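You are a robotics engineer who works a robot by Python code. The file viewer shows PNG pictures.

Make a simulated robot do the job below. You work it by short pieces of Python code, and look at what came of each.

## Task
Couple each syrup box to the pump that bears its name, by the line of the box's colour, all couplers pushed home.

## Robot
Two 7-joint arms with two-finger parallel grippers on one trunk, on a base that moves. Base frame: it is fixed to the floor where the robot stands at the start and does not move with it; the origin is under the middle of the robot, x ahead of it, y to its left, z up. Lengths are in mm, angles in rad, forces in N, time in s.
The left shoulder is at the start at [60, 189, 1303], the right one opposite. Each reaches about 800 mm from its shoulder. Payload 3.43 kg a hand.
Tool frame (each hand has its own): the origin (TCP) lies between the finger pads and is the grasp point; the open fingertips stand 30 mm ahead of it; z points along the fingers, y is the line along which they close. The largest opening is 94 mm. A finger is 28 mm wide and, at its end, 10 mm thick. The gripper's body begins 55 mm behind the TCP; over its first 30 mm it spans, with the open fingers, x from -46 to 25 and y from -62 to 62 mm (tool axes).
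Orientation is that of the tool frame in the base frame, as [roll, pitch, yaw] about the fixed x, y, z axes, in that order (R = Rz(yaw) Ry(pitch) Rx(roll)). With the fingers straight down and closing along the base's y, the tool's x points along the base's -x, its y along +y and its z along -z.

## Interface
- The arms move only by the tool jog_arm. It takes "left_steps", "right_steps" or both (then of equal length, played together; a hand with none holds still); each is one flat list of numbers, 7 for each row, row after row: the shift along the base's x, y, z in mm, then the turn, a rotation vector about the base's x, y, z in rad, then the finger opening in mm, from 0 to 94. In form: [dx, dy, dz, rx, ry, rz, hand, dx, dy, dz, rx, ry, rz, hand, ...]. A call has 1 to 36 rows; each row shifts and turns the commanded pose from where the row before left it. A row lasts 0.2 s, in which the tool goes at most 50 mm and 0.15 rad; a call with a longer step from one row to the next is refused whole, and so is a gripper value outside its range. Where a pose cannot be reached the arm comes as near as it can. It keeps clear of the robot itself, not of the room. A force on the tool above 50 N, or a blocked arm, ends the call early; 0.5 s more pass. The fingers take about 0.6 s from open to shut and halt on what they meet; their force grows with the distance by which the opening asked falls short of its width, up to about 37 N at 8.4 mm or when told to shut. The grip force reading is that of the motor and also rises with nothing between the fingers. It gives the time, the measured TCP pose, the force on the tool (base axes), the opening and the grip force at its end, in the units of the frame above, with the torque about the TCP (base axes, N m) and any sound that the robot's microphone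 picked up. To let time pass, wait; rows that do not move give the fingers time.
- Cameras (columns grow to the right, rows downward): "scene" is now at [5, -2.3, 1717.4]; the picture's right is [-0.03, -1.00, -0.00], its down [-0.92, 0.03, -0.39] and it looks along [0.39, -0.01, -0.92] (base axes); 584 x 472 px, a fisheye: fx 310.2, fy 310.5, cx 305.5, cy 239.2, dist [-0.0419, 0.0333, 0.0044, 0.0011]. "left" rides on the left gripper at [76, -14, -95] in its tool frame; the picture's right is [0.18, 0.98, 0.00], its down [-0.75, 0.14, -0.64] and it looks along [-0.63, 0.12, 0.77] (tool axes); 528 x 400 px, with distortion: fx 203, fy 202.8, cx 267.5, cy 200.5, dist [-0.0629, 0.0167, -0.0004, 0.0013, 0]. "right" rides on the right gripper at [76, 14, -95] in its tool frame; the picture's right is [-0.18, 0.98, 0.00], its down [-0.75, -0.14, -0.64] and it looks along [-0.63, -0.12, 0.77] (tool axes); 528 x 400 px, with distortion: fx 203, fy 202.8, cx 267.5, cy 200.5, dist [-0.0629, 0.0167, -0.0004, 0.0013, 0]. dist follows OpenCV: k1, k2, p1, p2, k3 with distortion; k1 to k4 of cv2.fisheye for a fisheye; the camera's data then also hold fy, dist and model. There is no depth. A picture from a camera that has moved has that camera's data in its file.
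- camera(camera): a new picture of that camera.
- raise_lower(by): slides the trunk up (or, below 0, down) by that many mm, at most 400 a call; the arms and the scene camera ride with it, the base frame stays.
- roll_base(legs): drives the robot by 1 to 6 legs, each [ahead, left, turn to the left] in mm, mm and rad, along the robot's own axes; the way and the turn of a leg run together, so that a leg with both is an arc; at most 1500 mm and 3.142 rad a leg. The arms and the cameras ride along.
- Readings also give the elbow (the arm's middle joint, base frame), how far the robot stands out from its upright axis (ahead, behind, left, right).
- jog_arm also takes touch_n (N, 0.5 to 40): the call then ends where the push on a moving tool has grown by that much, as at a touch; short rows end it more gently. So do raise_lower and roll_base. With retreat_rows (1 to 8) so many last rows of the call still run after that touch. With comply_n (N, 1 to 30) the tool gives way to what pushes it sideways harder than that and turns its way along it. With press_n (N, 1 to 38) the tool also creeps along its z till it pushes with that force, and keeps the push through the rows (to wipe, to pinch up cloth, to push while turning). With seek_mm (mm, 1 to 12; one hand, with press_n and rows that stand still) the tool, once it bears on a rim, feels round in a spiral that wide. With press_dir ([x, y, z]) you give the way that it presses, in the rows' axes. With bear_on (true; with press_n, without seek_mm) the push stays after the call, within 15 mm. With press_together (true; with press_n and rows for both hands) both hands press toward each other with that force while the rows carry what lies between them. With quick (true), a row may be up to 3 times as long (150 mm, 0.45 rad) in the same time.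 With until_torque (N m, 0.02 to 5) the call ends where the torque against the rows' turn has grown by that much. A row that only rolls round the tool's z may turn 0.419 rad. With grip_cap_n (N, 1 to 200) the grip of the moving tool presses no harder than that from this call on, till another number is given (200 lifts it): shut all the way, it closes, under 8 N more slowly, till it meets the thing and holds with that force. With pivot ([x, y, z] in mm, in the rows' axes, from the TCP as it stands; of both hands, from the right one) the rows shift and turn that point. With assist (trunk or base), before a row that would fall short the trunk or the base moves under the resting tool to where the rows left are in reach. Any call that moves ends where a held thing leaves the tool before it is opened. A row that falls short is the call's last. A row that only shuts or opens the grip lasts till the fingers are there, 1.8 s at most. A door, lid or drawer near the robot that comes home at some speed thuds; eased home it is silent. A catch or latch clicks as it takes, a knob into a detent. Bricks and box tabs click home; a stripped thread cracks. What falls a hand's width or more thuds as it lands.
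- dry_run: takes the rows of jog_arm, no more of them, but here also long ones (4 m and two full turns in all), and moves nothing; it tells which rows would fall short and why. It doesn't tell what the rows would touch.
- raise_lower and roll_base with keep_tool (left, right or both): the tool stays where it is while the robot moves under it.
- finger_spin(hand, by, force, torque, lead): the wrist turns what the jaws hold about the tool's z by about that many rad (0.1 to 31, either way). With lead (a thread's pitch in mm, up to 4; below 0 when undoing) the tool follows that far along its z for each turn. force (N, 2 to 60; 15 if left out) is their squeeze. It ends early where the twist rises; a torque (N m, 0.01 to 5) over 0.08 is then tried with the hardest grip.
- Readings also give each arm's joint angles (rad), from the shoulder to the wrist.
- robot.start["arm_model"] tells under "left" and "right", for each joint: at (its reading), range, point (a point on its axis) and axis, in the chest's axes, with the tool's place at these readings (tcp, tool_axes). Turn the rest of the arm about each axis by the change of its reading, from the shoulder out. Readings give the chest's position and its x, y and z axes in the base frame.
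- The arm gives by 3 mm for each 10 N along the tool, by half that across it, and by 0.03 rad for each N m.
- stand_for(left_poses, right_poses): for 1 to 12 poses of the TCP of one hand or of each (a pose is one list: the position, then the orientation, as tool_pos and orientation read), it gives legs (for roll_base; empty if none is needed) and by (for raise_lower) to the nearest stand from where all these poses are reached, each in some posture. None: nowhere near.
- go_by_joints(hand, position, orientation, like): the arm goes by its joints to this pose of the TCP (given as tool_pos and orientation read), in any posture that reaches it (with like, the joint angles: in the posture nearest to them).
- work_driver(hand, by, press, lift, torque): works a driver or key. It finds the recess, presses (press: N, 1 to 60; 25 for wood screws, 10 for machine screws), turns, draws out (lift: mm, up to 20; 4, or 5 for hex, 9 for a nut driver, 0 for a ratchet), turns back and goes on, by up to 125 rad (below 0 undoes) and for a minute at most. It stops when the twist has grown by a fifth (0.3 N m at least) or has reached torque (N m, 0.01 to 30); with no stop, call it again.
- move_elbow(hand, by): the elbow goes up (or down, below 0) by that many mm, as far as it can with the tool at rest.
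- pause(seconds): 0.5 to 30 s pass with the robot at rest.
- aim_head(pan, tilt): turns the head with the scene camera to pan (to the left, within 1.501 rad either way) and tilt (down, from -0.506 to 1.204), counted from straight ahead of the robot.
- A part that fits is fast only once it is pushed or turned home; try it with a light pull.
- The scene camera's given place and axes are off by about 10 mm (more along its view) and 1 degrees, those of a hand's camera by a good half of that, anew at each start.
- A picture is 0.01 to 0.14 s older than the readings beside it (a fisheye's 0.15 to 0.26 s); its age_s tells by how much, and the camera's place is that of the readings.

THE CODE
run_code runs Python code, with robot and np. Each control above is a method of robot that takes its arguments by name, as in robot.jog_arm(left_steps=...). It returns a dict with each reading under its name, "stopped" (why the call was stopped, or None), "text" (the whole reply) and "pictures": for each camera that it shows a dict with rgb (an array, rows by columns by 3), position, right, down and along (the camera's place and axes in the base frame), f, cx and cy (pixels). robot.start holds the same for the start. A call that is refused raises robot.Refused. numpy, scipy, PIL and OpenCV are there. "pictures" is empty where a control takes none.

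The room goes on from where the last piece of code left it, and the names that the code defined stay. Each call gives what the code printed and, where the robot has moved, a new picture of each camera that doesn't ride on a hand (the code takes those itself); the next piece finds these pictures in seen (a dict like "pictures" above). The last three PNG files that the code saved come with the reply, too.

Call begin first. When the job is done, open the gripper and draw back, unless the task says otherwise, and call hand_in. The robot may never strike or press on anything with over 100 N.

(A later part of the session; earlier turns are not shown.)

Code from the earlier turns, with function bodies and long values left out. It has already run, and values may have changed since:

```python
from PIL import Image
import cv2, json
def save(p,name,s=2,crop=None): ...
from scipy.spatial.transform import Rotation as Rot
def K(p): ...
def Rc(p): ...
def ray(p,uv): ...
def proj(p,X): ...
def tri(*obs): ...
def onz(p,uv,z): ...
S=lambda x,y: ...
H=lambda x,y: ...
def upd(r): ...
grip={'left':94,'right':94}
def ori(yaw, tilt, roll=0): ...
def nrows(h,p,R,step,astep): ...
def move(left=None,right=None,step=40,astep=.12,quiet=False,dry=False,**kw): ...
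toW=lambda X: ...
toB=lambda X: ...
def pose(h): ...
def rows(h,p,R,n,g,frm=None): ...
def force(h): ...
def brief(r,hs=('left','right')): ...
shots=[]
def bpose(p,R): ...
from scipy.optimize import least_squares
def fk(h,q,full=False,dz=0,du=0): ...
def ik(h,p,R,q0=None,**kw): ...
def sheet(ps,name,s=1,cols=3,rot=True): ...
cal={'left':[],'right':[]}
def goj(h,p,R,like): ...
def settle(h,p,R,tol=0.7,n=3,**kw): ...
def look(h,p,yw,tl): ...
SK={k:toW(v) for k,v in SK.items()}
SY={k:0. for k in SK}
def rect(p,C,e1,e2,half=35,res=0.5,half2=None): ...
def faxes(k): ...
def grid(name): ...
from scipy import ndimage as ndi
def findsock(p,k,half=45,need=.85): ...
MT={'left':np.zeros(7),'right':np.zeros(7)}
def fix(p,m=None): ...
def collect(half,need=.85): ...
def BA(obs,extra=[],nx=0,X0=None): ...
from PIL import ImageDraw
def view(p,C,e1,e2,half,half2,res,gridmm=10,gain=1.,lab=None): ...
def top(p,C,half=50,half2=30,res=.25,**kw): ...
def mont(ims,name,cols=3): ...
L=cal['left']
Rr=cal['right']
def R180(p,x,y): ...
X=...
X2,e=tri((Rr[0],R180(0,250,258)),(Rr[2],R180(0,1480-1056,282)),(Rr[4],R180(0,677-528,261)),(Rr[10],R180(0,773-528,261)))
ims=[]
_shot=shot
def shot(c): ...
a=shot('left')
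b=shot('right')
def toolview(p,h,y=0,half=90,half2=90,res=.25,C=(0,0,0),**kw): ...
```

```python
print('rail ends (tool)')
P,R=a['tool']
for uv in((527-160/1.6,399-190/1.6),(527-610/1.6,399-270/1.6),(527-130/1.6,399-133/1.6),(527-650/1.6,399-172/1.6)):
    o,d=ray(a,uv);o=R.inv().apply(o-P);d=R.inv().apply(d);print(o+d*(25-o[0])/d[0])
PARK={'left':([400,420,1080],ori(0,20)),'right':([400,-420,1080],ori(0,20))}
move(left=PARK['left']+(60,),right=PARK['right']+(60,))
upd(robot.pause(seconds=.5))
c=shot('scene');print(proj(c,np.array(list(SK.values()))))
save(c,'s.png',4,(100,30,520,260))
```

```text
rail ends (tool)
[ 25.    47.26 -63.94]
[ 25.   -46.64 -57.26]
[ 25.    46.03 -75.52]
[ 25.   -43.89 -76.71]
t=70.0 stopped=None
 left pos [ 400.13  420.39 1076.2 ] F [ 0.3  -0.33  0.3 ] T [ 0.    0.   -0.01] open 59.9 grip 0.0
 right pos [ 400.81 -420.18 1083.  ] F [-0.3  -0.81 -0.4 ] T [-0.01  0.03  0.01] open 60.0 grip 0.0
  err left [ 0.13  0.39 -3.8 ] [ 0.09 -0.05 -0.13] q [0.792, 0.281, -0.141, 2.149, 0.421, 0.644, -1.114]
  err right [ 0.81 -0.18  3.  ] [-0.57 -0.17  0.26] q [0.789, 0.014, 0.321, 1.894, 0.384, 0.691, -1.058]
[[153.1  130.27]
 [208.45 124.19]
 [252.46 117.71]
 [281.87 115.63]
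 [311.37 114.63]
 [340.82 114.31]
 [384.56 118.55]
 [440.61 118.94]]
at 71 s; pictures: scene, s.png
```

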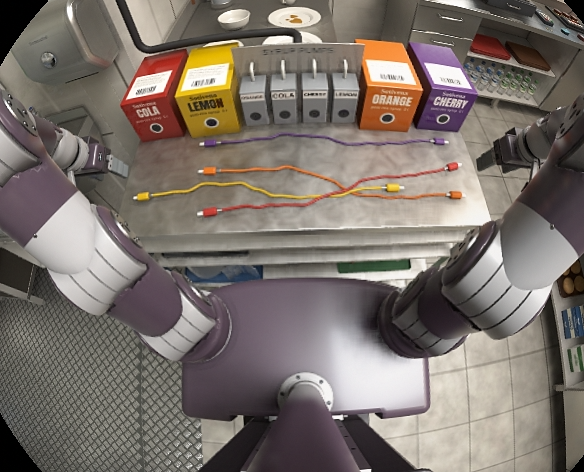

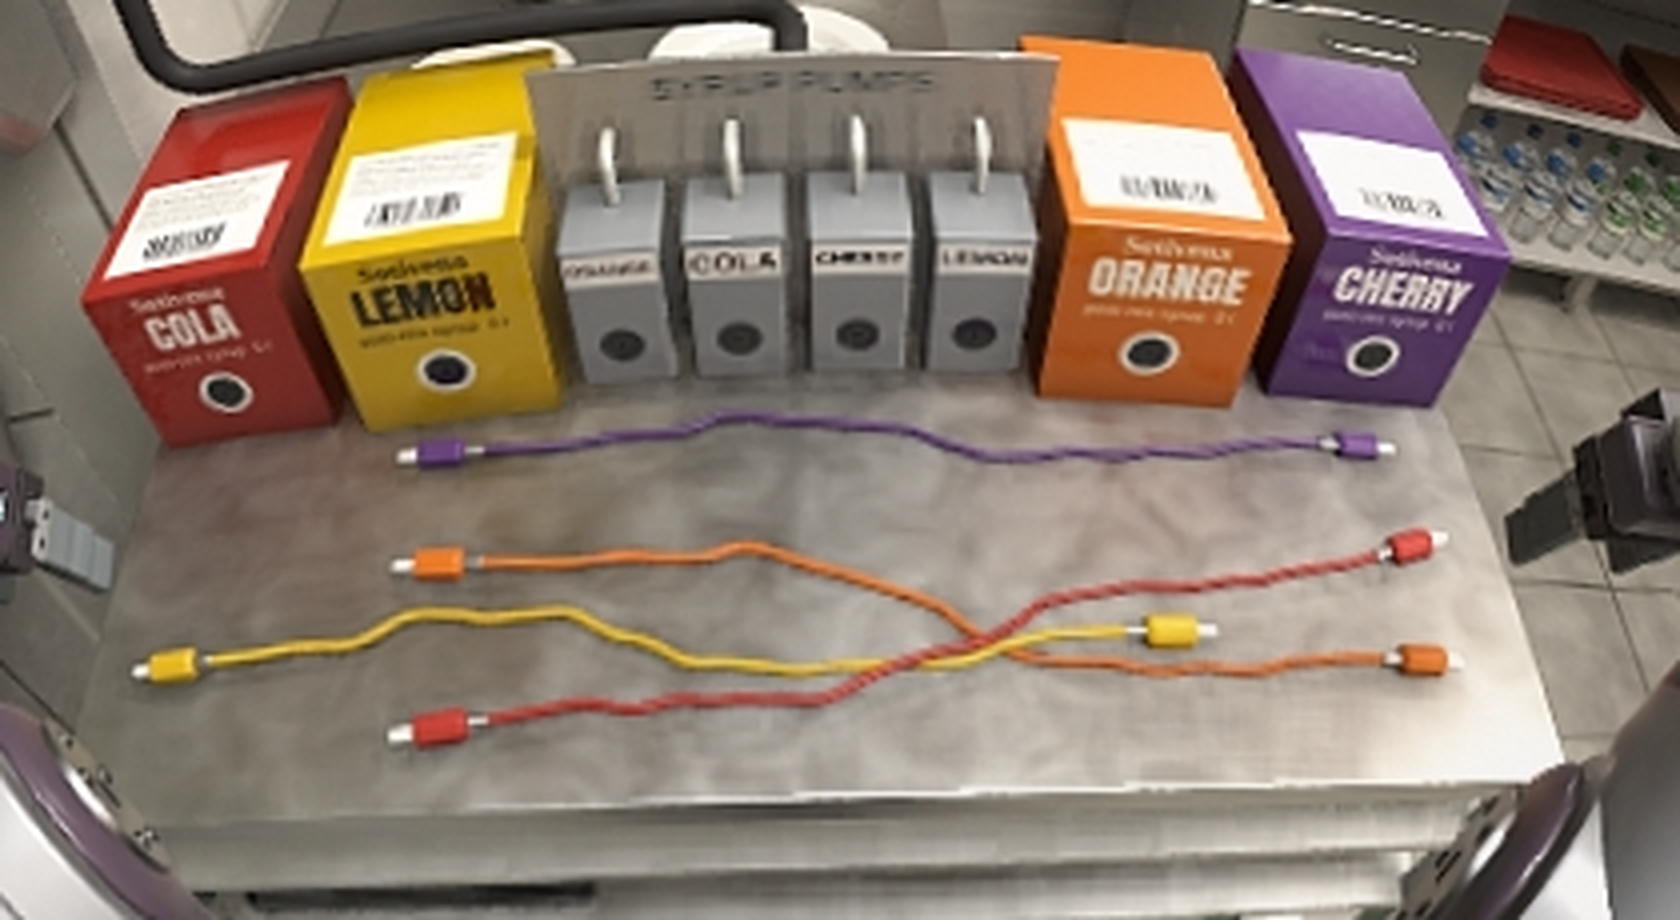

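```python
S=lambda x,y:(100+x/4-.375,30+y/4-.375)
so=[S(225,391),S(446,370),S(622,344),S(738,338),S(856,334),S(972,333),S(1148,354),S(1373,355),S(441,454),S(1357,445)]
sx=list(SK.values())+[np.array([602,256,894.5]),np.array([614,-401,893.5])]
MT['scene']=np.zeros(7)
def f(m):
    fix(c,np.r_[m,0]);return np.r_[(proj(c,np.array(sx))-so).ravel(),m[:3]*.04,m[3:]*.02]
s=least_squares(f,np.zeros(6));print(s.x,s.fun[:-6]);MT['scene']=np.r_[s.x,0];fix(c)
def shot(c): return fix(_shot(c))
def omap(name='map.png',p=None):
    p=p or shot('scene')
    im=Image.fromarray(rect(p,[520,0,892],[0,-1,0],[-1,0,0],540,.7,230));d=ImageDraw.Draw(im)
    for v in range(-500,501,50):
        for u in range(300,751,50):
            x,y=(540-v)/.7,(750-u)/.7;d.line([x-2,y,x+2,y],fill=(0,255,255));d.line([x,y-2,x,y+2],fill=(0,255,255))
            if v%100==0 and u==300:d.text((x-10,y-14),str(v),fill=(0,255,255))
            if v==500:d.text((3,y),str(u),fill=(0,255,255))
    im.save(name);return p
omap(p=c)
TZ={}
for h,p in(('left',[560,340,945]),('right',[570,-250,945])):
    R=ori(0,25)
    move(**{h:([p[0]-20,p[1],1000],R,20)},quiet=True)
    move(**{h:(p,R,20)},quiet=True);settle(h,np.array(p),R)
    r=move(**{h:([p[0],p[1],922],R)},step=8,touch_n=3)
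    if not r['stopped']: r=move(**{h:([p[0],p[1],912],R)},step=1,touch_n=2.5)
    r=upd(robot.pause(seconds=.5));brief(r,[h])
    P,Rm=pose(h);TZ[h]=min((P+Rm.apply([14,y,30]))[2] for y in(-20,20));print('table',TZ[h])
    move(**{h:([p[0]-20,p[1],1000],R,40)},quiet=True)
```

```text
[ 4.38  1.6  -2.76 -4.53 -9.15 -9.91] [ 0.11  0.23 -0.05 -0.19 -0.2   0.17  0.11 -0.19  0.01  0.03  0.4   0.19  0.05 -0.49 -0.08  0.13 -0.16 -0.02 -0.2   0.16]
t=75.6 stopped=None
 left pos [560.6  340.39 922.2 ] F [-0.44  0.09 -0.6 ] T [ 0.01 -0.02  0.01] open 19.9 grip 0.0
  err left [0.6  0.39 0.2 ] [-0.08  0.48  0.15] q [0.384, 0.693, 0.096, 1.824, 0.902, 0.206, -1.248]
t=78.2 stopped=None
 left pos [559.9  341.45 912.6 ] F [0.88 0.96 0.6 ] T [-0.01 -0.   -0.01] open 19.9 grip 0.1
  err left [-0.1   1.45  0.6 ] [-0.03  0.02 -0.12] q [0.387, 0.674, 0.175, 1.785, 1.03, 0.192, -1.381]
t=78.7 stopped=None
 left pos [559.9  341.45 912.6 ] F [0.64 0.69 0.8 ] T [ 0.05 -0.02 -0.03] open 19.9 grip 0.1
table 879.4833763772456
t=85.3 stopped=None
 right pos [ 569.65 -250.91  922.7 ] F [-0.58 -0.16  0.  ] T [-0.03 -0.01  0.04] open 20.0 grip 0.1
  err right [-0.35 -0.91  0.7 ] [ 0.08 -0.04 -0.12] q [0.164, 0.398, 0.581, 1.613, 0.541, 0.131, -0.677]
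t=88.3 stopped=stopped in row 11 (right hand): the force on the tool changed by as much as was asked; the commanded pose now lies on the row's line, as far along as the tool got
 right pos [ 570.44 -249.98  913.2 ] F [-0.32  0.02  0.8 ] T [0.   0.03 0.01] open 20.0 grip 0.0
  err right [0.44 0.02 1.2 ] [ 0.08 -0.04 -0.12] q [0.161, 0.405, 0.623, 1.576, 0.572, 0.12, -0.705]
t=88.8 stopped=None
 right pos [ 570.63 -249.93  913.3 ] F [-0.1   0.39  0.8 ] T [ 0.01  0.03 -0.01] open 20.0 grip 0.1
table 880.1652863789608
at 90 s; pictures: scene, map.png
```

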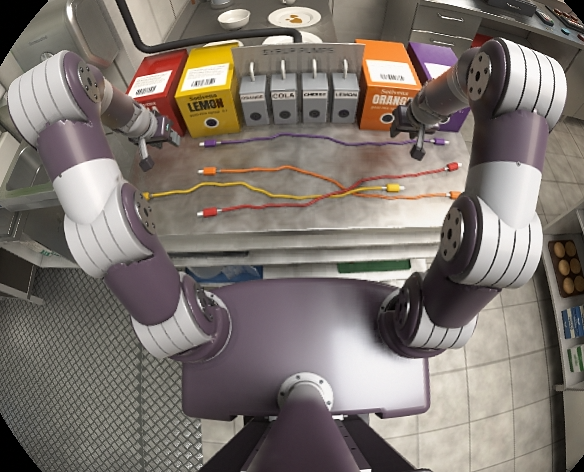

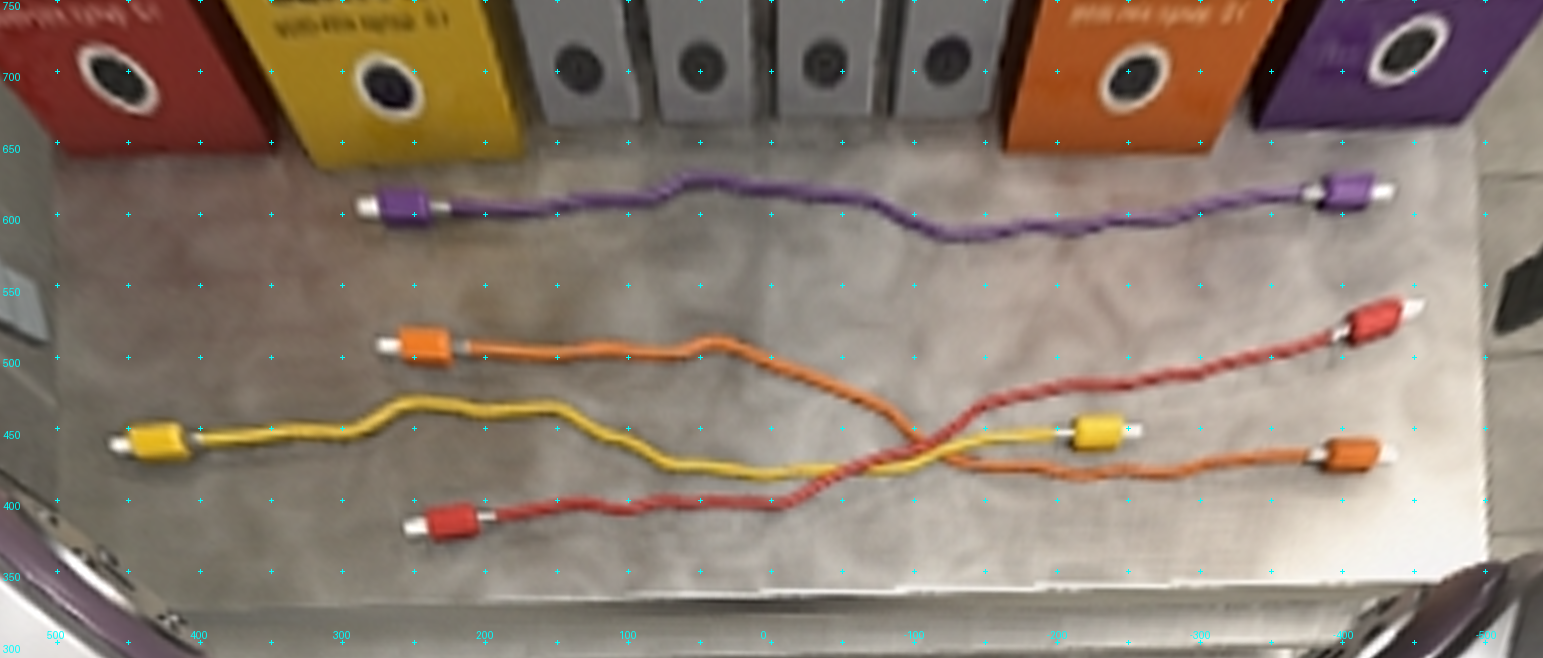

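```python
for h,p in(('left',[560,340,945]),('right',[570,-250,945])):
  for tl in (25,12):
    R=ori(0,tl)
    move(**{h:(p,R,20)},quiet=True);settle(h,np.array(p),R)
    move(**{h:([p[0],p[1],918],R)},step=8,touch_n=4,quiet=True)
    r=move(**{h:([p[0],p[1],905],R)},step=.7,touch_n=4,quiet=True)
    r=upd(robot.pause(seconds=.5));brief(r,[h])
    P,Rm=pose(h);TZ[h]=min((P+Rm.apply([14,y,30]))[2] for y in(-20,20));print('table',tl,TZ[h])
    move(**{h:(p,R)},quiet=True)
  move(**{h:([p[0]-20,p[1],1010],ori(0,20),94)},quiet=True)
```

```text
t=98.0 stopped=stopped in row 13 (left hand): the force on the tool changed by as much as was asked; the commanded pose now lies on the row's line, as far along as the tool got
 left pos [557.33 341.38 912.5 ] F [ 0.01 -0.41 -0.2 ] T [ 0.02  0.03 -0.01] open 20.0 grip 0.0
  err left [-2.67  1.38  7.5 ] [0.03 0.13 0.26] q [0.389, 0.651, 0.213, 1.768, 1.018, 0.192, -1.37]
t=98.5 stopped=None
 left pos [559.49 341.85 912.4 ] F [ 0.04 -0.92 -0.2 ] T [0.04 0.02 0.  ] open 20.0 grip 0.0
table 25 879.2834086947071
t=106.3 stopped=stopped in row 12 (left hand): the force on the tool changed by as much as was asked; the commanded pose now lies on the row's line, as far along as the tool got
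 left pos [560.51 340.37 912.9 ] F [ 0.65 -0.86  0.3 ] T [-0.01 -0.   -0.01] open 19.9 grip 0.0
  err left [0.51 0.37 7.9 ] [-0.03  0.14 -0.11] q [0.346, 0.845, -0.07, 1.73, 0.171, 0.443, -0.501]
t=106.8 stopped=None
 left pos [560.49 340.05 913.  ] F [-0.34  0.12  1.3 ] T [-0.   -0.03  0.01] open 20.0 grip 0.1
table 12 880.7395041558109
t=115.4 stopped=stopped in row 12 (right hand): the force on the tool changed by as much as was asked; the commanded pose now lies on the row's line, as far along as the tool got
 right pos [ 571.76 -249.11  914.1 ] F [-0.26 -0.17 -0.4 ] T [-0.03  0.01 -0.03] open 19.8 grip 0.1
  err right [1.76 0.89 9.1 ] [-0.14 -0.27 -0.34] q [0.157, 0.401, 0.628, 1.576, 0.585, 0.115, -0.716]
t=115.9 stopped=None
 right pos [ 571.54 -249.47  914.  ] F [0.53 0.35 0.9 ] T [ 0.03 -0.04 -0.03] open 20.0 grip 0.2
table 25 880.8300395287825
t=123.7 stopped=stopped in row 12 (right hand): the force on the tool changed by as much as was asked; the commanded pose now lies on the row's line, as far along as the tool got
 right pos [ 569.81 -248.8   913.1 ] F [0.61 0.06 0.2 ] T [ 0.02 -0.    0.  ] open 20.1 grip 0.1
  err right [-0.19  1.2   8.1 ] [-0.2   0.08 -0.09] q [0.14, 0.651, 0.255, 1.611, 0.063, 0.417, -0.187]
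t=124.2 stopped=None
 right pos [ 569.91 -248.77  913.2 ] F [0.28 0.49 0.  ] T [0.   0.03 0.03] open 20.1 grip 0.0
table 12 880.8854609843047
at 126 s; pictures: scene
```

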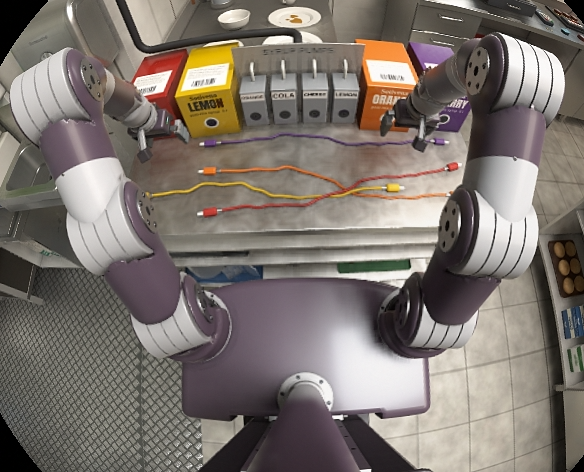

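```python
def look2(h,p,R):
    r=move(**{h:(p,R)},quiet=True); print(h,pose(h)[0]-p,r[h+'_joint angles']); upd(robot.pause(seconds=0.6)); s=shot(h); cal[h].append(s); return s
move(right=PARK['right'],quiet=True)
for h,sg in(('left',1),('right',-1)):
    look2(h,[550,330*sg,1000],ori(0,15,35*sg))
    look2(h,[550,150*sg,1000],ori(0,15,35*sg))
    look2(h,[550,150*sg,1000],ori(0,5,0))
    look2(h,[550,100*sg,1000],ori(0,15,-30*sg))
    look2(h,[550,280*sg,1000],ori(0,15,-30*sg))
    look2(h,[550,300*sg,970],ori(0,10,0))
    move(**{h:PARK[h]},quiet=True)
allc=cal['left']+cal['right']
sheet(cal['left'][11:],'l.png');sheet(cal['right'][11:],'r.png')
for half in(35,32):
    obs=collect(half);e=BA(obs)
```

```text
left [2.74 0.73 1.7 ] [0.072, 0.585, 0.035, 1.866, -1.134, 0.625, 0.787]
left [-0.46 -2.85 -3.5 ] [-0.374, 0.641, 0.045, 1.759, -0.922, 0.881, 0.958]
left [0.4  2.45 1.9 ] [-0.082, 0.614, -0.033, 1.71, -0.007, 0.764, 0.082]
left [-0.2   0.21  1.8 ] [0.03, 0.524, 0.101, 1.838, 0.969, 0.646, -0.752]
left [-0.75 -1.56  1.3 ] [0.445, 0.635, 0.079, 1.651, 0.771, 0.911, -0.913]
left [ 0.29  0.46 -2.9 ] [0.267, 0.616, 0.08, 1.698, 0.094, 0.578, -0.347]
right [ 2.31 -0.31 -1.1 ] [0.07, 0.332, 0.527, 1.574, -1.082, 0.656, 0.728]
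right [-1.76  4.12 -0.9 ] [-0.375, 0.417, 0.487, 1.468, -0.864, 0.937, 0.892]
right [ 1.2  -4.61  2.  ] [-0.075, 0.415, 0.363, 1.478, -0.005, 0.796, 0.086]
right [-3.94 -0.29 -0.3 ] [0.03, 0.276, 0.565, 1.566, 0.909, 0.665, -0.672]
right [ 3.87 -0.51  0.3 ] [0.449, 0.44, 0.489, 1.372, 0.733, 0.955, -0.846]
right [-1.2 -0.6 -2.5] [0.272, 0.403, 0.482, 1.463, 0.089, 0.623, -0.333]
106 median 0.614310893850261 max 2.638342956445914 {'left': array([ -2.33,   0.48,  -3.58,  10.35, -12.35,  -4.7 ,  -0.94]), 'right': array([ -0.36,  -1.25,  -4.03, -10.56, -12.29,  -7.81,  -0.01]), 'scene': array([ 4.38,  1.6 , -2.76, -4.53, -9.15, -9.91,  0.  ])}
bCOLA [649.38 425.44 934.69] 11 14.692736436718413
bLEMON [644.43 249.61 935.07] 11 14.817528525517675
pORANGE [656.58 126.14 934.24] 15 14.902081821223952
pCOLA [658.73  45.97 934.5 ] 14 14.925931805573352
pCHERRY [659.95 -33.88 934.58] 13 14.914226430091237
pLEMON [ 662.19 -114.18  934.29] 14 15.023604247775104
bORANGE [ 651.42 -235.91  934.38] 15 15.087056289062856
bCHERRY [ 669.28 -414.64  934.65] 13 15.149825187986854
104 median 0.6129162997917066 max 2.5820846418140073 {'left': array([ -2.36,   0.27,  -3.64,   9.53, -12.36,  -4.84,  -0.75]), 'right': array([ -0.35,  -1.24,  -4.05, -10.56, -12.36,  -7.78,   0.01]), 'scene': array([ 4.38,  1.6 , -2.76, -4.53, -9.15, -9.91,  0.  ])}
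bCOLA [649.4  425.39 934.67] 10 14.789135706999657
bLEMON [644.43 249.61 935.07] 11 14.842814421249056
pORANGE [656.58 126.15 934.24] 15 14.93201848791282
pCOLA [658.76  45.97 934.5 ] 14 14.958037127465555
pCHERRY [659.96 -33.9  934.59] 13 14.885960785166924
pLEMON [ 662.2  -114.19  934.32] 14 15.02320076482112
bORANGE [ 651.38 -235.92  934.39] 14 15.097174052921925
bCHERRY [ 669.27 -414.65  934.67] 13 15.145184181906432
at 159 s; pictures: scene, l.png, r.png
```

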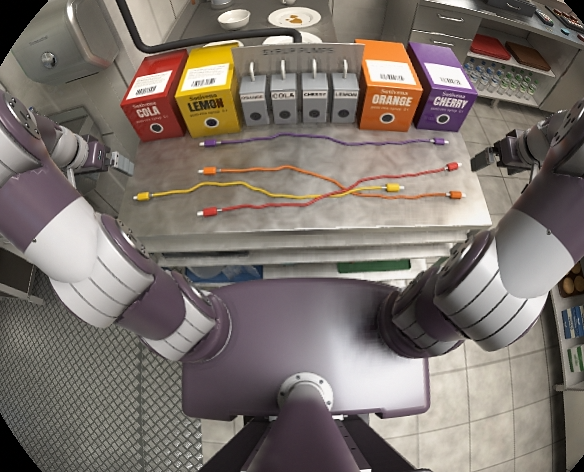

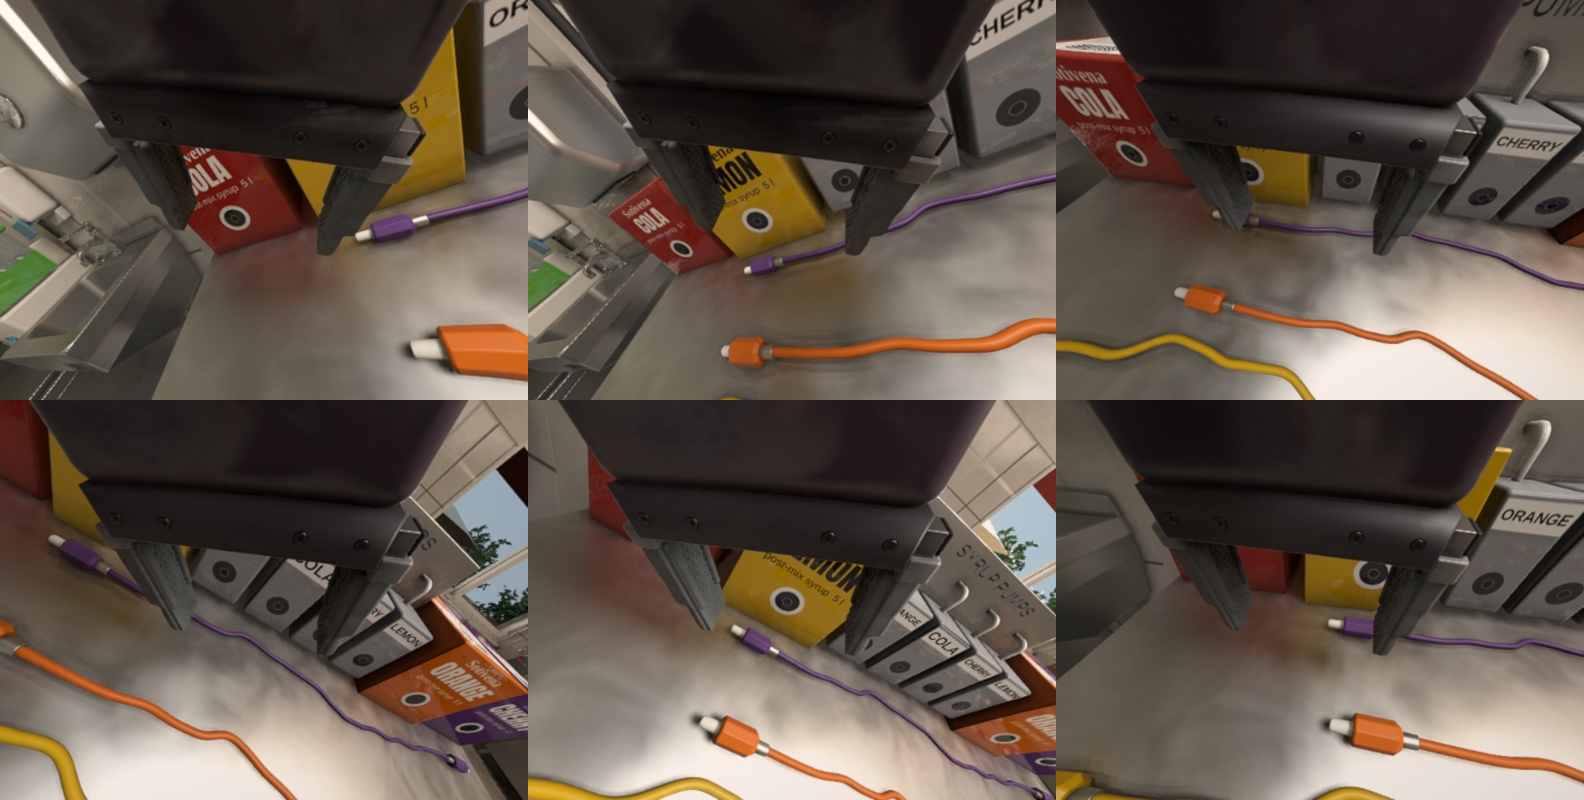

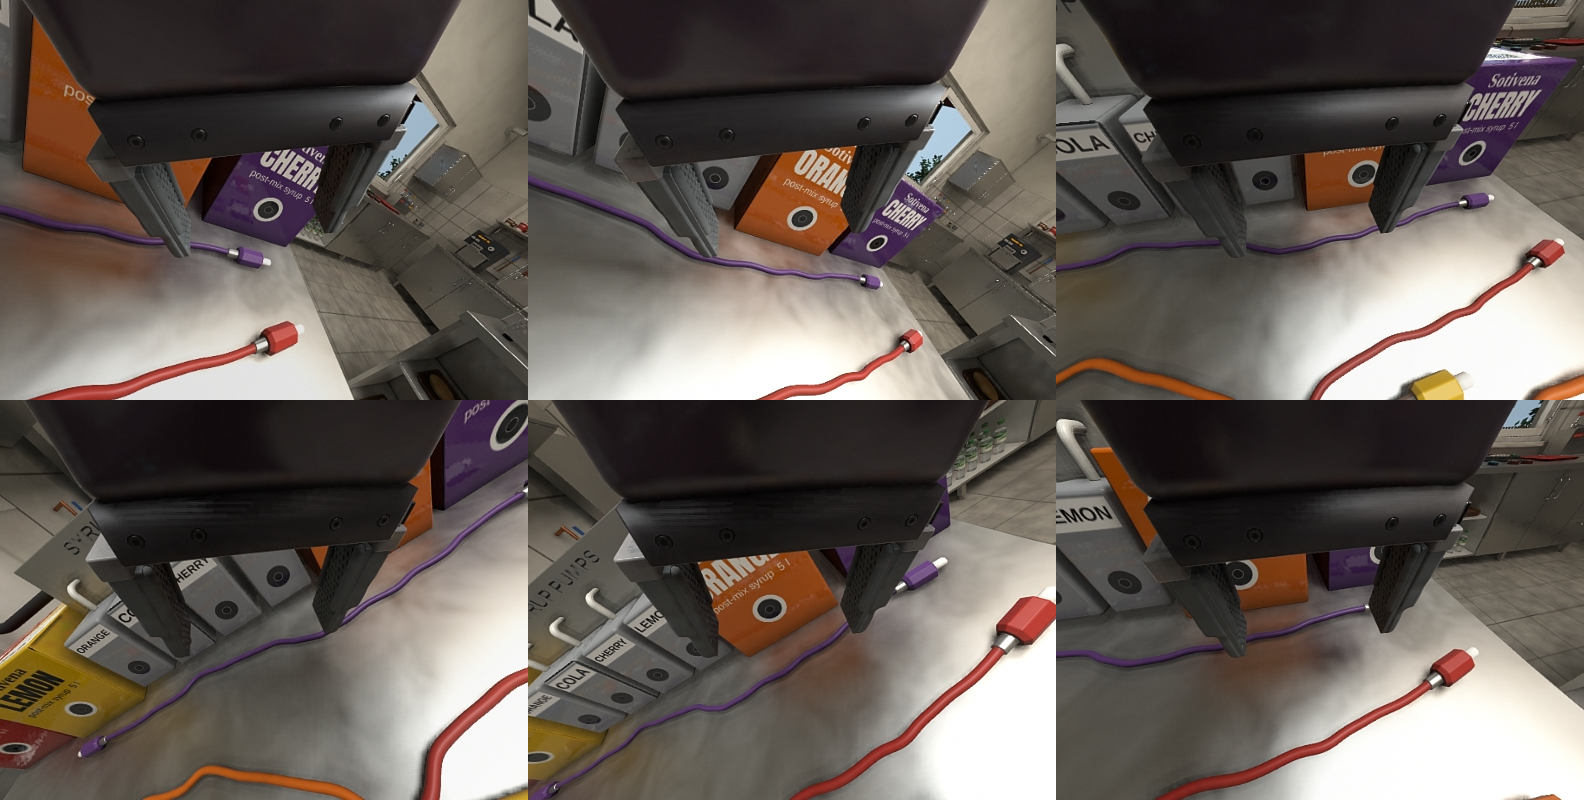

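```python
for p in shots: fix(p)
ZC=892.5
def cframe(yaw,pitch=0,roll=0): return Rot.from_euler('ZYX',[yaw,-pitch,roll],degrees=True)
def ring(x,r,n=8,ph=np.pi/8): t=ph+np.arange(n+1)*2*np.pi/n; return np.c_[np.full(n+1,x),r*np.cos(t),r*np.sin(t)]
BL,BR,SL,SR=17,10.8,16,5
def wire(C,Rc_):
    a,b=ring(BL,BR),ring(-BL+3,BR)
    Ls=[a,b,ring(BL+SL,SR,16),ring(-BL-12,4.3,16),np.array([[-BL-12,0,0],[BL+SL,0,0]])]+[np.array([a[i],b[i]]) for i in range(8)]
    return [C+Rc_.apply(l) for l in Ls]
def zoom(p,X,lines=[],half=45,s=8,gain=1.,pts=[]):
    u=proj(p,X);x0,y0=int(u[0])-half,int(u[1])-half
    src=Image.fromarray(np.clip(p['rgb']*float(gain),0,255).astype(np.uint8))
    im=src.crop((x0,y0,x0+2*half,y0+2*half)).resize((2*half*s,2*half*s),Image.BICUBIC).rotate(180);d=ImageDraw.Draw(im);N=2*half*s
    T=lambda uv:[(N-(a-x0+.5)*s,N-(b-y0+.5)*s) for a,b in np.atleast_2d(uv)]
    for l in lines: d.line(T(proj(p,l)),fill=(0,255,0))
    for q in pts:
        (x,y),=T(proj(p,q));d.line([x-5,y,x+5,y],fill=(0,255,255));d.line([x,y-5,x,y+5],fill=(0,255,255))
    d.text((3,3),'%s %d'%(p['cam'],p['id']),fill=(0,255,0))
    p['unz']=lambda x,y:((N-x)/s+x0-.5,(N-y)/s+y0-.5)
    return im
C=np.array([602.5,256.5,ZC]);R=ori(90,0,-11)
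G=C+[0,0,0]-R.apply([0,0,26.5]);print(G)
move(left=([540,260,1020],ori(45,10,-5),34),dry=True)
move(left=([540,260,1020],ori(45,10,-5),34))
move(left=(G-R.apply([0,0,50]),R,34))
settle('left',G-R.apply([0,0,50]),R);upd(robot.pause(seconds=.5))
a=shot('left')
mont([zoom(a,C,wire(C,cframe(90)),half=40),zoom(a,C,half=40)],'a.png',2);sheet([a],'b.png',2,1)
```

```text
[597.44 256.5  918.51]
every row is in reach
t=161.2 stopped=None
 left pos [ 537.57  260.2  1022.6 ] F [ 0.05 -0.19 -0.1 ] T [0.01 0.   0.  ] open 33.6 grip 0.1
  err left [-2.43  0.2   2.6 ] [0.16 0.24 0.14] q [0.141, 0.457, 0.072, 1.768, -0.063, 0.656, 0.695]
t=163.0 stopped=None
 left pos [590.05 256.77 966.5 ] F [-0.53 -0.35  0.4 ] T [ 0.01  0.01 -0.03] open 33.6 grip 0.1
  err left [ 2.15  0.27 -1.09] [ 0.11 -0.15 -0.2 ] q [0.148, 0.677, 0.089, 1.569, 0.051, 0.616, 1.375]
at 165 s; pictures: scene, a.png, b.png
```

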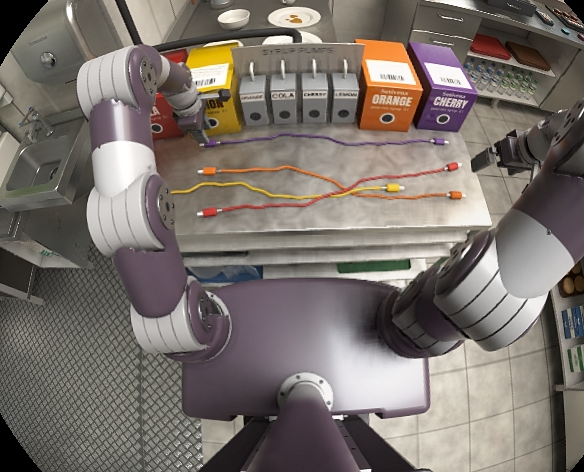

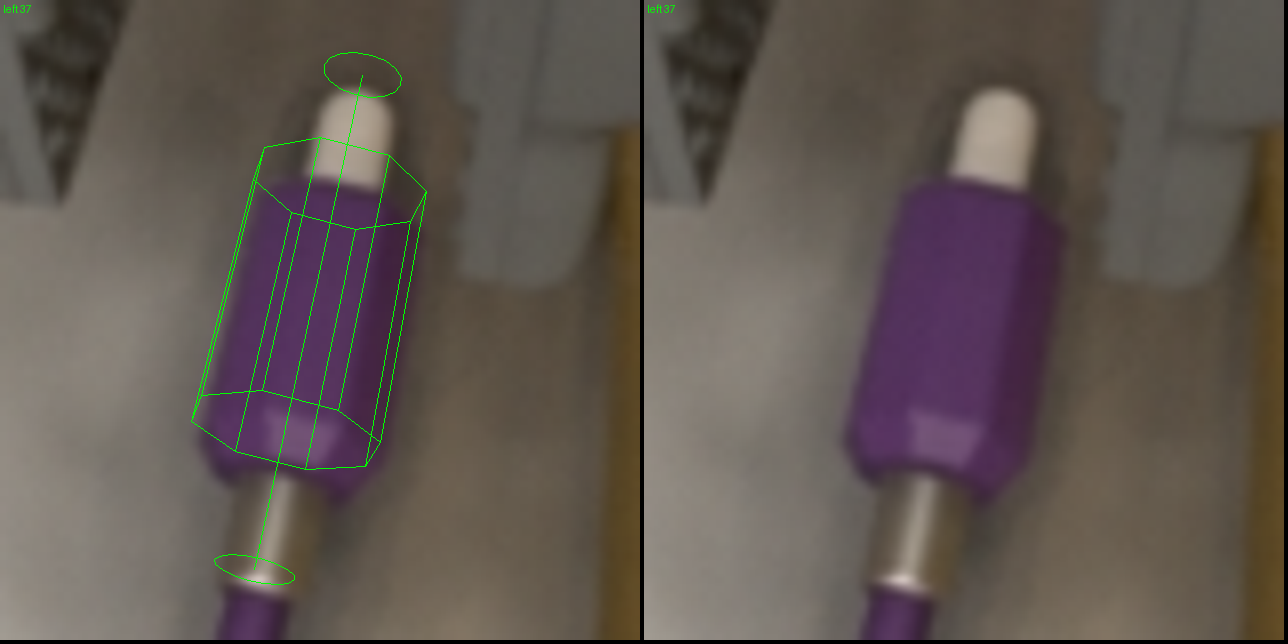

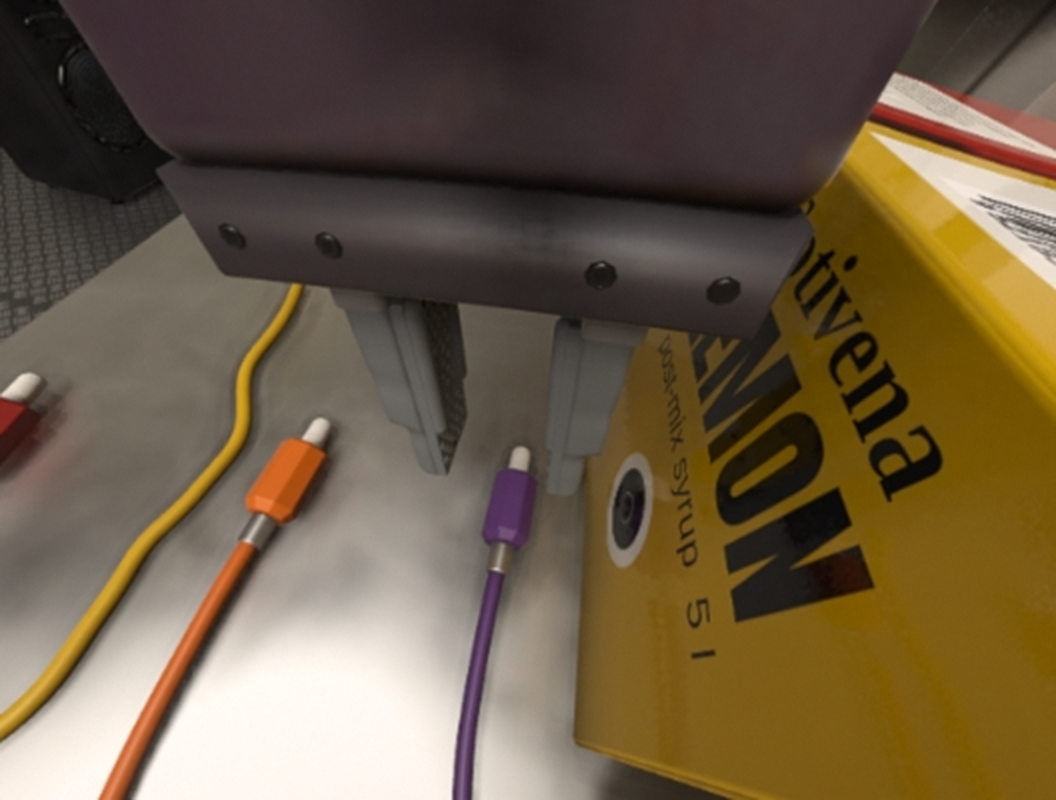

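```python
from scipy.spatial import ConvexHull
def colmap(rgb,col):
    f=rgb.astype(float);r,g,b=f[...,0],f[...,1],f[...,2]
    if col=='purple': return (r+b)/2-g+.3*(b-r)
    if col=='orange': return r-b-.5*np.abs(g-.42*r)
    if col=='red': return r-(g+b)/2-np.abs(g-b)
    if col=='yellow': return (r+g)/2-b-.5*np.abs(g-.78*r)
SH=dict(BL=17.,BR=10.8,TL=4.,TR=7.5)
def bodypts(C,Rc_,sh=None):
    sh=sh or SH
    return C+Rc_.apply(np.vstack([ring(sh['BL'],sh['BR'])[:8],ring(-sh['BL']+sh['TL'],sh['BR'])[:8],ring(-sh['BL'],sh['TR'])[:8]]))
def contour(p,C,Rc_,col,frac=.42):
    uv=proj(p,bodypts(C,Rc_));lo=uv.min(0)-8;hi=uv.max(0)+8
    if lo[0]<-4 or lo[1]<-4 or hi[0]>p['rgb'].shape[1]+4 or hi[1]>p['rgb'].shape[0]+4: return None
    lo=np.maximum(lo,0).astype(int);hi=hi.astype(int)
    cr=p['rgb'][lo[1]:hi[1],lo[0]:hi[0]].astype(np.float32)
    cr=cv2.resize(cr,None,fx=4,fy=4,interpolation=cv2.INTER_CUBIC)
    m=colmap(cr,col)/(cr.mean(2)+25)**.5
    cu=((proj(p,C)-lo+.5)*4).astype(int)
    ins=np.median(m[cu[1]-6:cu[1]+7,cu[0]-6:cu[0]+7]);bg=np.percentile(m,30)
    lab,n=ndi.label(m>bg+frac*(ins-bg));l=lab[cu[1],cu[0]]
    if l==0: return None
    cs,_=cv2.findContours((lab==l).astype(np.uint8),cv2.RETR_EXTERNAL,cv2.CHAIN_APPROX_NONE)
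    c_=max(cs,key=len)[:,0,:].astype(float)
    return ((c_+.5)/4-.5+lo)[::max(1,len(c_)//80)]
def sd(uv,pts):
    E=ConvexHull(uv).equations; return (pts@E[:,:2].T+E[:,2]).max(1)+.12
def fitc(ps,C,ypr,col,shape=False,prior=None,verbose=True):
    x=np.r_[C,ypr,[SH[k] for k in SH]].astype(float);x0=x.copy()
    w=np.array(list(prior or [.02,.02,.02,.02,.05,.1])+[.02 if shape else 100]*4)
    for it in range(2):
        cs=[(p,contour(p,x[:3],cframe(*x[3:6]),col)) for p in ps];cs=[(p,c_) for p,c_ in cs if c_ is not None]
        def f(x):
            B=bodypts(x[:3],cframe(*x[3:6]),dict(zip(SH,x[6:])))
            return np.r_[np.concatenate([sd(proj(p,B),c_) for p,c_ in cs]),(x-x0)*w]
        x=least_squares(f,x,loss='soft_l1',f_scale=.5).x
        x=least_squares(f,x,loss='cauchy',f_scale=.5).x
    B=bodypts(x[:3],cframe(*x[3:6]),dict(zip(SH,x[6:])))
    if verbose: print(col,x,'res',[(p['id'],round(float(np.median(np.abs(sd(proj(p,B),c_)))),2)) for p,c_ in cs])
    return x
x1=fitc([a]+[L[i] for i in(0,1,2,3,5,6,9,10,11,14,15)],[602.5,255,891],[90,0,0],'purple',True)
x2=fitc([a]+[L[i] for i in(0,2,3,5,6,12,13,15,16)],[505,240,891],[90,0,0],'orange',True)
x3=fitc([Rr[i] for i in(0,1,2,3,4,5,6,10,11)],[614,-401,891],[-88,0,0],'purple',True)
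x4=fitc([Rr[i] for i in(0,1,3,4,10,11,12,13,16)],[525,-422,891],[-72,0,0],'red',True)
```

```text
purple [604.29 255.53 891.84  81.22 -10.21  -2.18  16.15  10.64   2.33   5.15] res [(37, 1.36), (0, 0.35), (2, 0.22), (4, 0.31), (6, 0.52), (10, 0.41), (12, 0.23), (15, 0.16), (16, 0.83), (25, 0.62), (28, 0.3), (29, 0.85)]
orange [506.8  242.12 891.29  87.96  -1.38   0.84  15.86  10.42   1.99   7.87] res [(37, 1.11), (0, 0.38), (4, 0.19), (6, 0.89), (10, 0.14), (12, 0.75), (26, 0.38), (27, 0.25), (29, 1.98), (30, 1.36)]
purple [ 615.96 -399.97  891.36  -83.51   -7.21  -11.17   15.97   10.72    4.93    5.91] res [(1, 0.84), (3, 0.3), (5, 0.34), (7, 0.22), (9, 0.39), (11, 0.23), (17, 0.38), (21, 0.21), (31, 0.26)]
red [ 524.33 -417.52  892.06  -72.59   -2.98    1.26   15.96   10.71    3.92    7.1 ] res [(1, 1.13), (3, 0.23), (7, 0.21), (9, 0.24), (21, 0.4), (31, 0.52), (32, 0.96), (33, 0.72), (36, 0.23)]
at 165 s; pictures: none, as the robot has not moved
```

```python
SH.update(BL=16,BR=10.7,TL=3.5,TR=7.3);BL=16;ZC=891.8
ONT=[.02,.02,50,.02,50,.3]
x=fitc([a],[603.5,255,ZC],[90,0,0],'purple',prior=ONT)
C=np.array([603.3,254.5,ZC]);G=C-R.apply([0,0,27.])
print(G,pose('left')[0])
move(left=(G-R.apply([0,0,14]),R,32),step=10,touch_n=5);settle('left',G-R.apply([0,0,14]),R)
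a=shot('left');x=fitc([a],C,[90,0,0],'purple',prior=ONT)
mont([zoom(a,C,wire(x[:3],cframe(*x[3:6])),half=60,s=5),zoom(a,C,half=60,s=5)],'a.png',2)
```

```text
purple [603.27 252.94 891.8   90.98  -0.    -2.64  16.    10.7    3.5    7.3 ] res [(37, 0.19)]
[598.15 254.5  918.3 ] [588.72 256.72 968.3 ]
t=167.0 stopped=None
 left pos [595.72 253.   932.9 ] F [ 0.18 -0.68  0.3 ] T [ 0.01 -0.03 -0.01] open 31.6 grip 0.2
  err left [ 0.24 -1.5   0.85] [ 0.06 -0.15  0.38] q [0.138, 0.749, 0.115, 1.532, 0.047, 0.552, 1.393]
purple [603.71 252.18 891.8   90.98  -0.    -0.78  16.    10.7    3.5    7.3 ] res [(38, 0.3)]
at 169 s; pictures: scene, a.png
```

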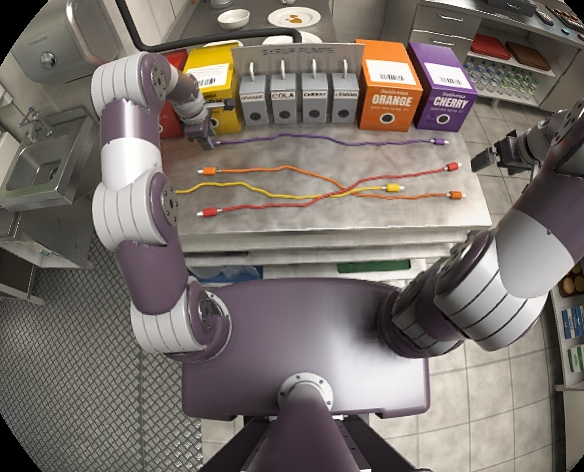

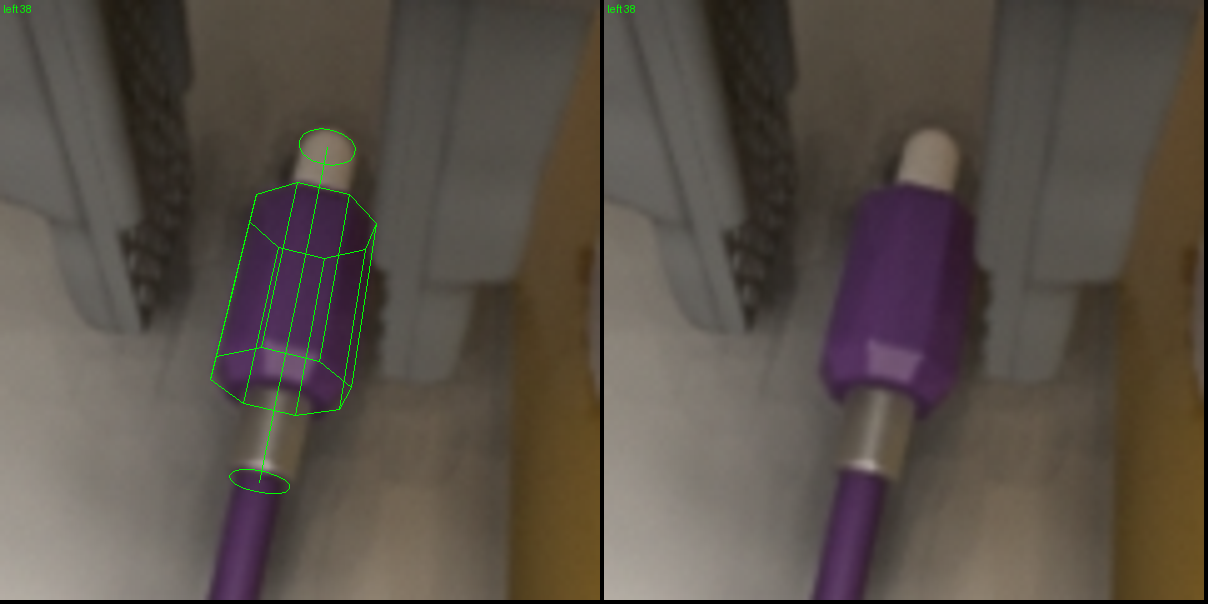

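```python
def fingers(h,g,n=1,**kw):
    grip[h]=g;r=upd(robot.jog_arm(**{h+'_steps':[0,0,0,0,0,0,g]*n},**kw));brief(r,[h]);return r
C=np.array([603.5,253.5,ZC]);G=C-R.apply([0,0,26.])
r=move(left=(G,R,30),step=3,touch_n=4)
fingers('left',0)
p0=pose('left')[0]
move(left=(p0+[-5,0,12],R),step=10)
a=shot('left');sheet([a],'b.png',2,1)
```

```text
t=170.1 stopped=None
 left pos [597.35 253.86 917.8 ] F [-1.02 -0.07  1.  ] T [0.01 0.02 0.  ] open 29.8 grip 0.2
  err left [-1.19  0.36  0.48] [0.29 0.2  0.26] q [0.138, 0.784, 0.124, 1.511, 0.044, 0.538, 1.396]
t=170.9 stopped=None
 left pos [597.18 254.12 917.3 ] F [0.02 0.32 0.  ] T [ 0.03  0.03 -0.03] open 20.0 grip 37.1
t=171.7 stopped=None
 left pos [592.49 254.62 929.1 ] F [ 0.15 -0.17  0.  ] T [0.04 0.03 0.  ] open 20.0 grip 37.4
  err left [ 0.31  0.5  -0.2 ] [-0.17 -0.21 -0.37] q [0.145, 0.744, 0.126, 1.539, 0.065, 0.541, 1.363]
at 172 s; pictures: scene, b.png
```

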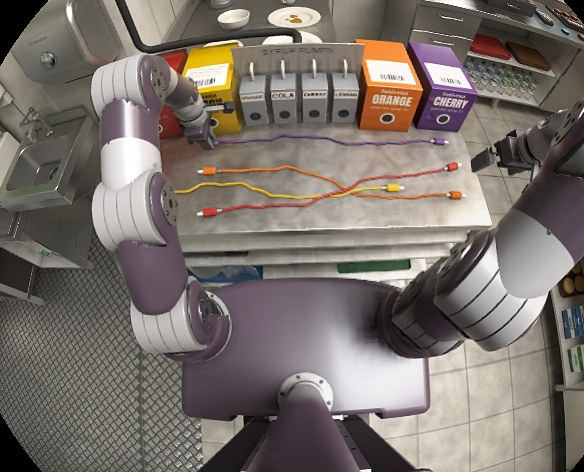

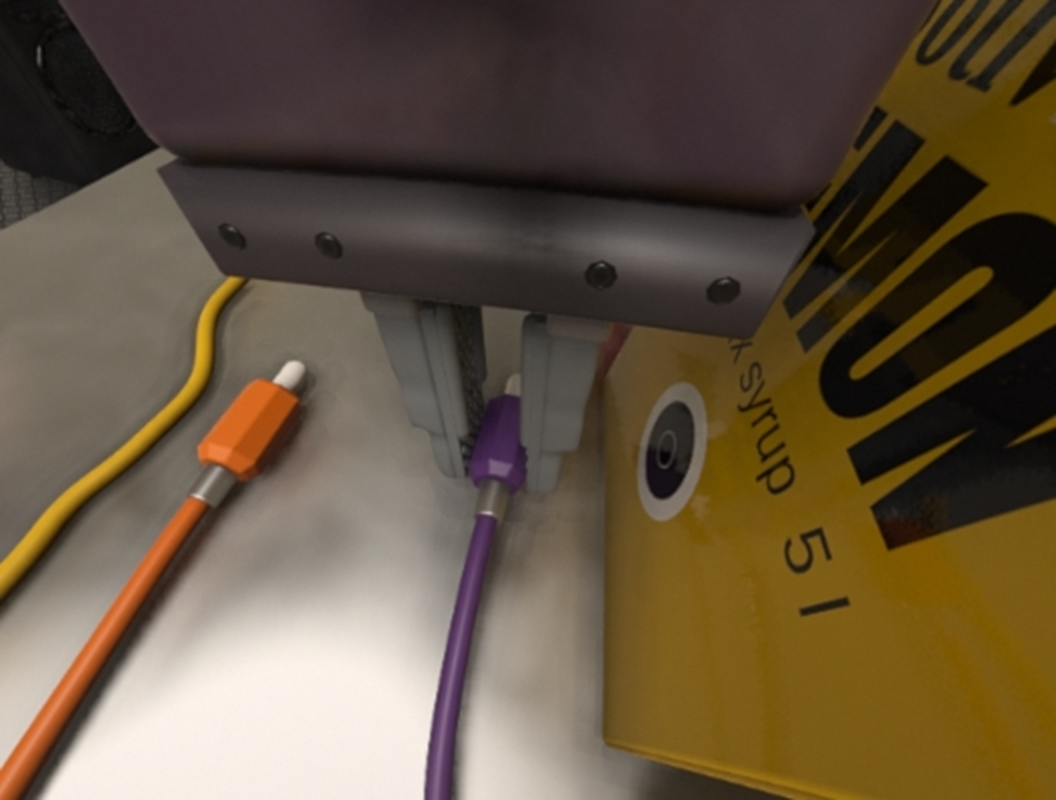

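```python
R=ori(90,0,0)
move(left=([568,245,930],R),step=12);settle('left',np.array([568,245,930]),R)
move(left=([568,245,918.5],R),step=3,touch_n=4)
fingers('left',34)
move(left=([568,240,945],R),step=15)
R=ori(90,25,0);move(left=([568,228,945],R));settle('left',np.array([568,228,945]),R);upd(robot.pause(seconds=.5))
a=shot('left');x=fitc([a],[568,245,ZC],[90,0,0],'purple',prior=ONT)
mont([zoom(a,x[:3],wire(x[:3],cframe(*x[3:6])),half=60,s=5),zoom(a,x[:3],half=60,s=5)],'a.png',2);sheet([a],'b.png',2,1)
```

```text
t=172.6 stopped=None
 left pos [569.29 244.99 930.5 ] F [ 0.41  0.01 -0.7 ] T [ 0.02 -0.03 -0.02] open 20.0 grip 36.9
  err left [ 1.29 -0.01  0.5 ] [ 0.23 -0.21  0.26] q [0.117, 0.782, 0.093, 1.487, -0.003, 0.777, 1.454]
t=175.2 stopped=None
 left pos [566.46 247.44 919.9 ] F [-0.19 -0.05 -0.1 ] T [ 0.01 -0.03  0.02] open 20.0 grip 36.7
  err left [-1.54  2.44  1.4 ] [-0.29  0.03  0.21] q [0.124, 0.798, 0.105, 1.485, 0.007, 0.754, 1.438]
t=175.8 stopped=None
 left pos [566.21 247.58 920.  ] F [ 0.57 -0.57 -0.1 ] T [-0.01  0.01  0.01] open 33.8 grip 0.0
t=176.6 stopped=None
 left pos [567.09 238.5  943.6 ] F [ 0.95 -0.06  0.1 ] T [ 0.    0.02 -0.01] open 33.8 grip 0.1
  err left [-0.91 -1.5  -1.4 ] [ 0.11 -0.09 -0.2 ] q [0.106, 0.754, 0.087, 1.492, -0.002, 0.805, 1.457]
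t=177.8 stopped=None
 left pos [569.43 228.26 945.5 ] F [-0.38 -0.52  0.1 ] T [-0.   -0.02  0.04] open 33.8 grip 0.0
  err left [1.43 0.26 0.5 ] [-0.02  0.08 -0.21] q [-0.099, 0.78, 0.119, 1.468, -0.564, 0.901, 2.046]
purple [560.2  246.44 891.8   99.07  -0.    -0.15  16.    10.7    3.5    7.3 ] res [(40, 0.84)]
at 180 s; pictures: scene, a.png, b.png
```

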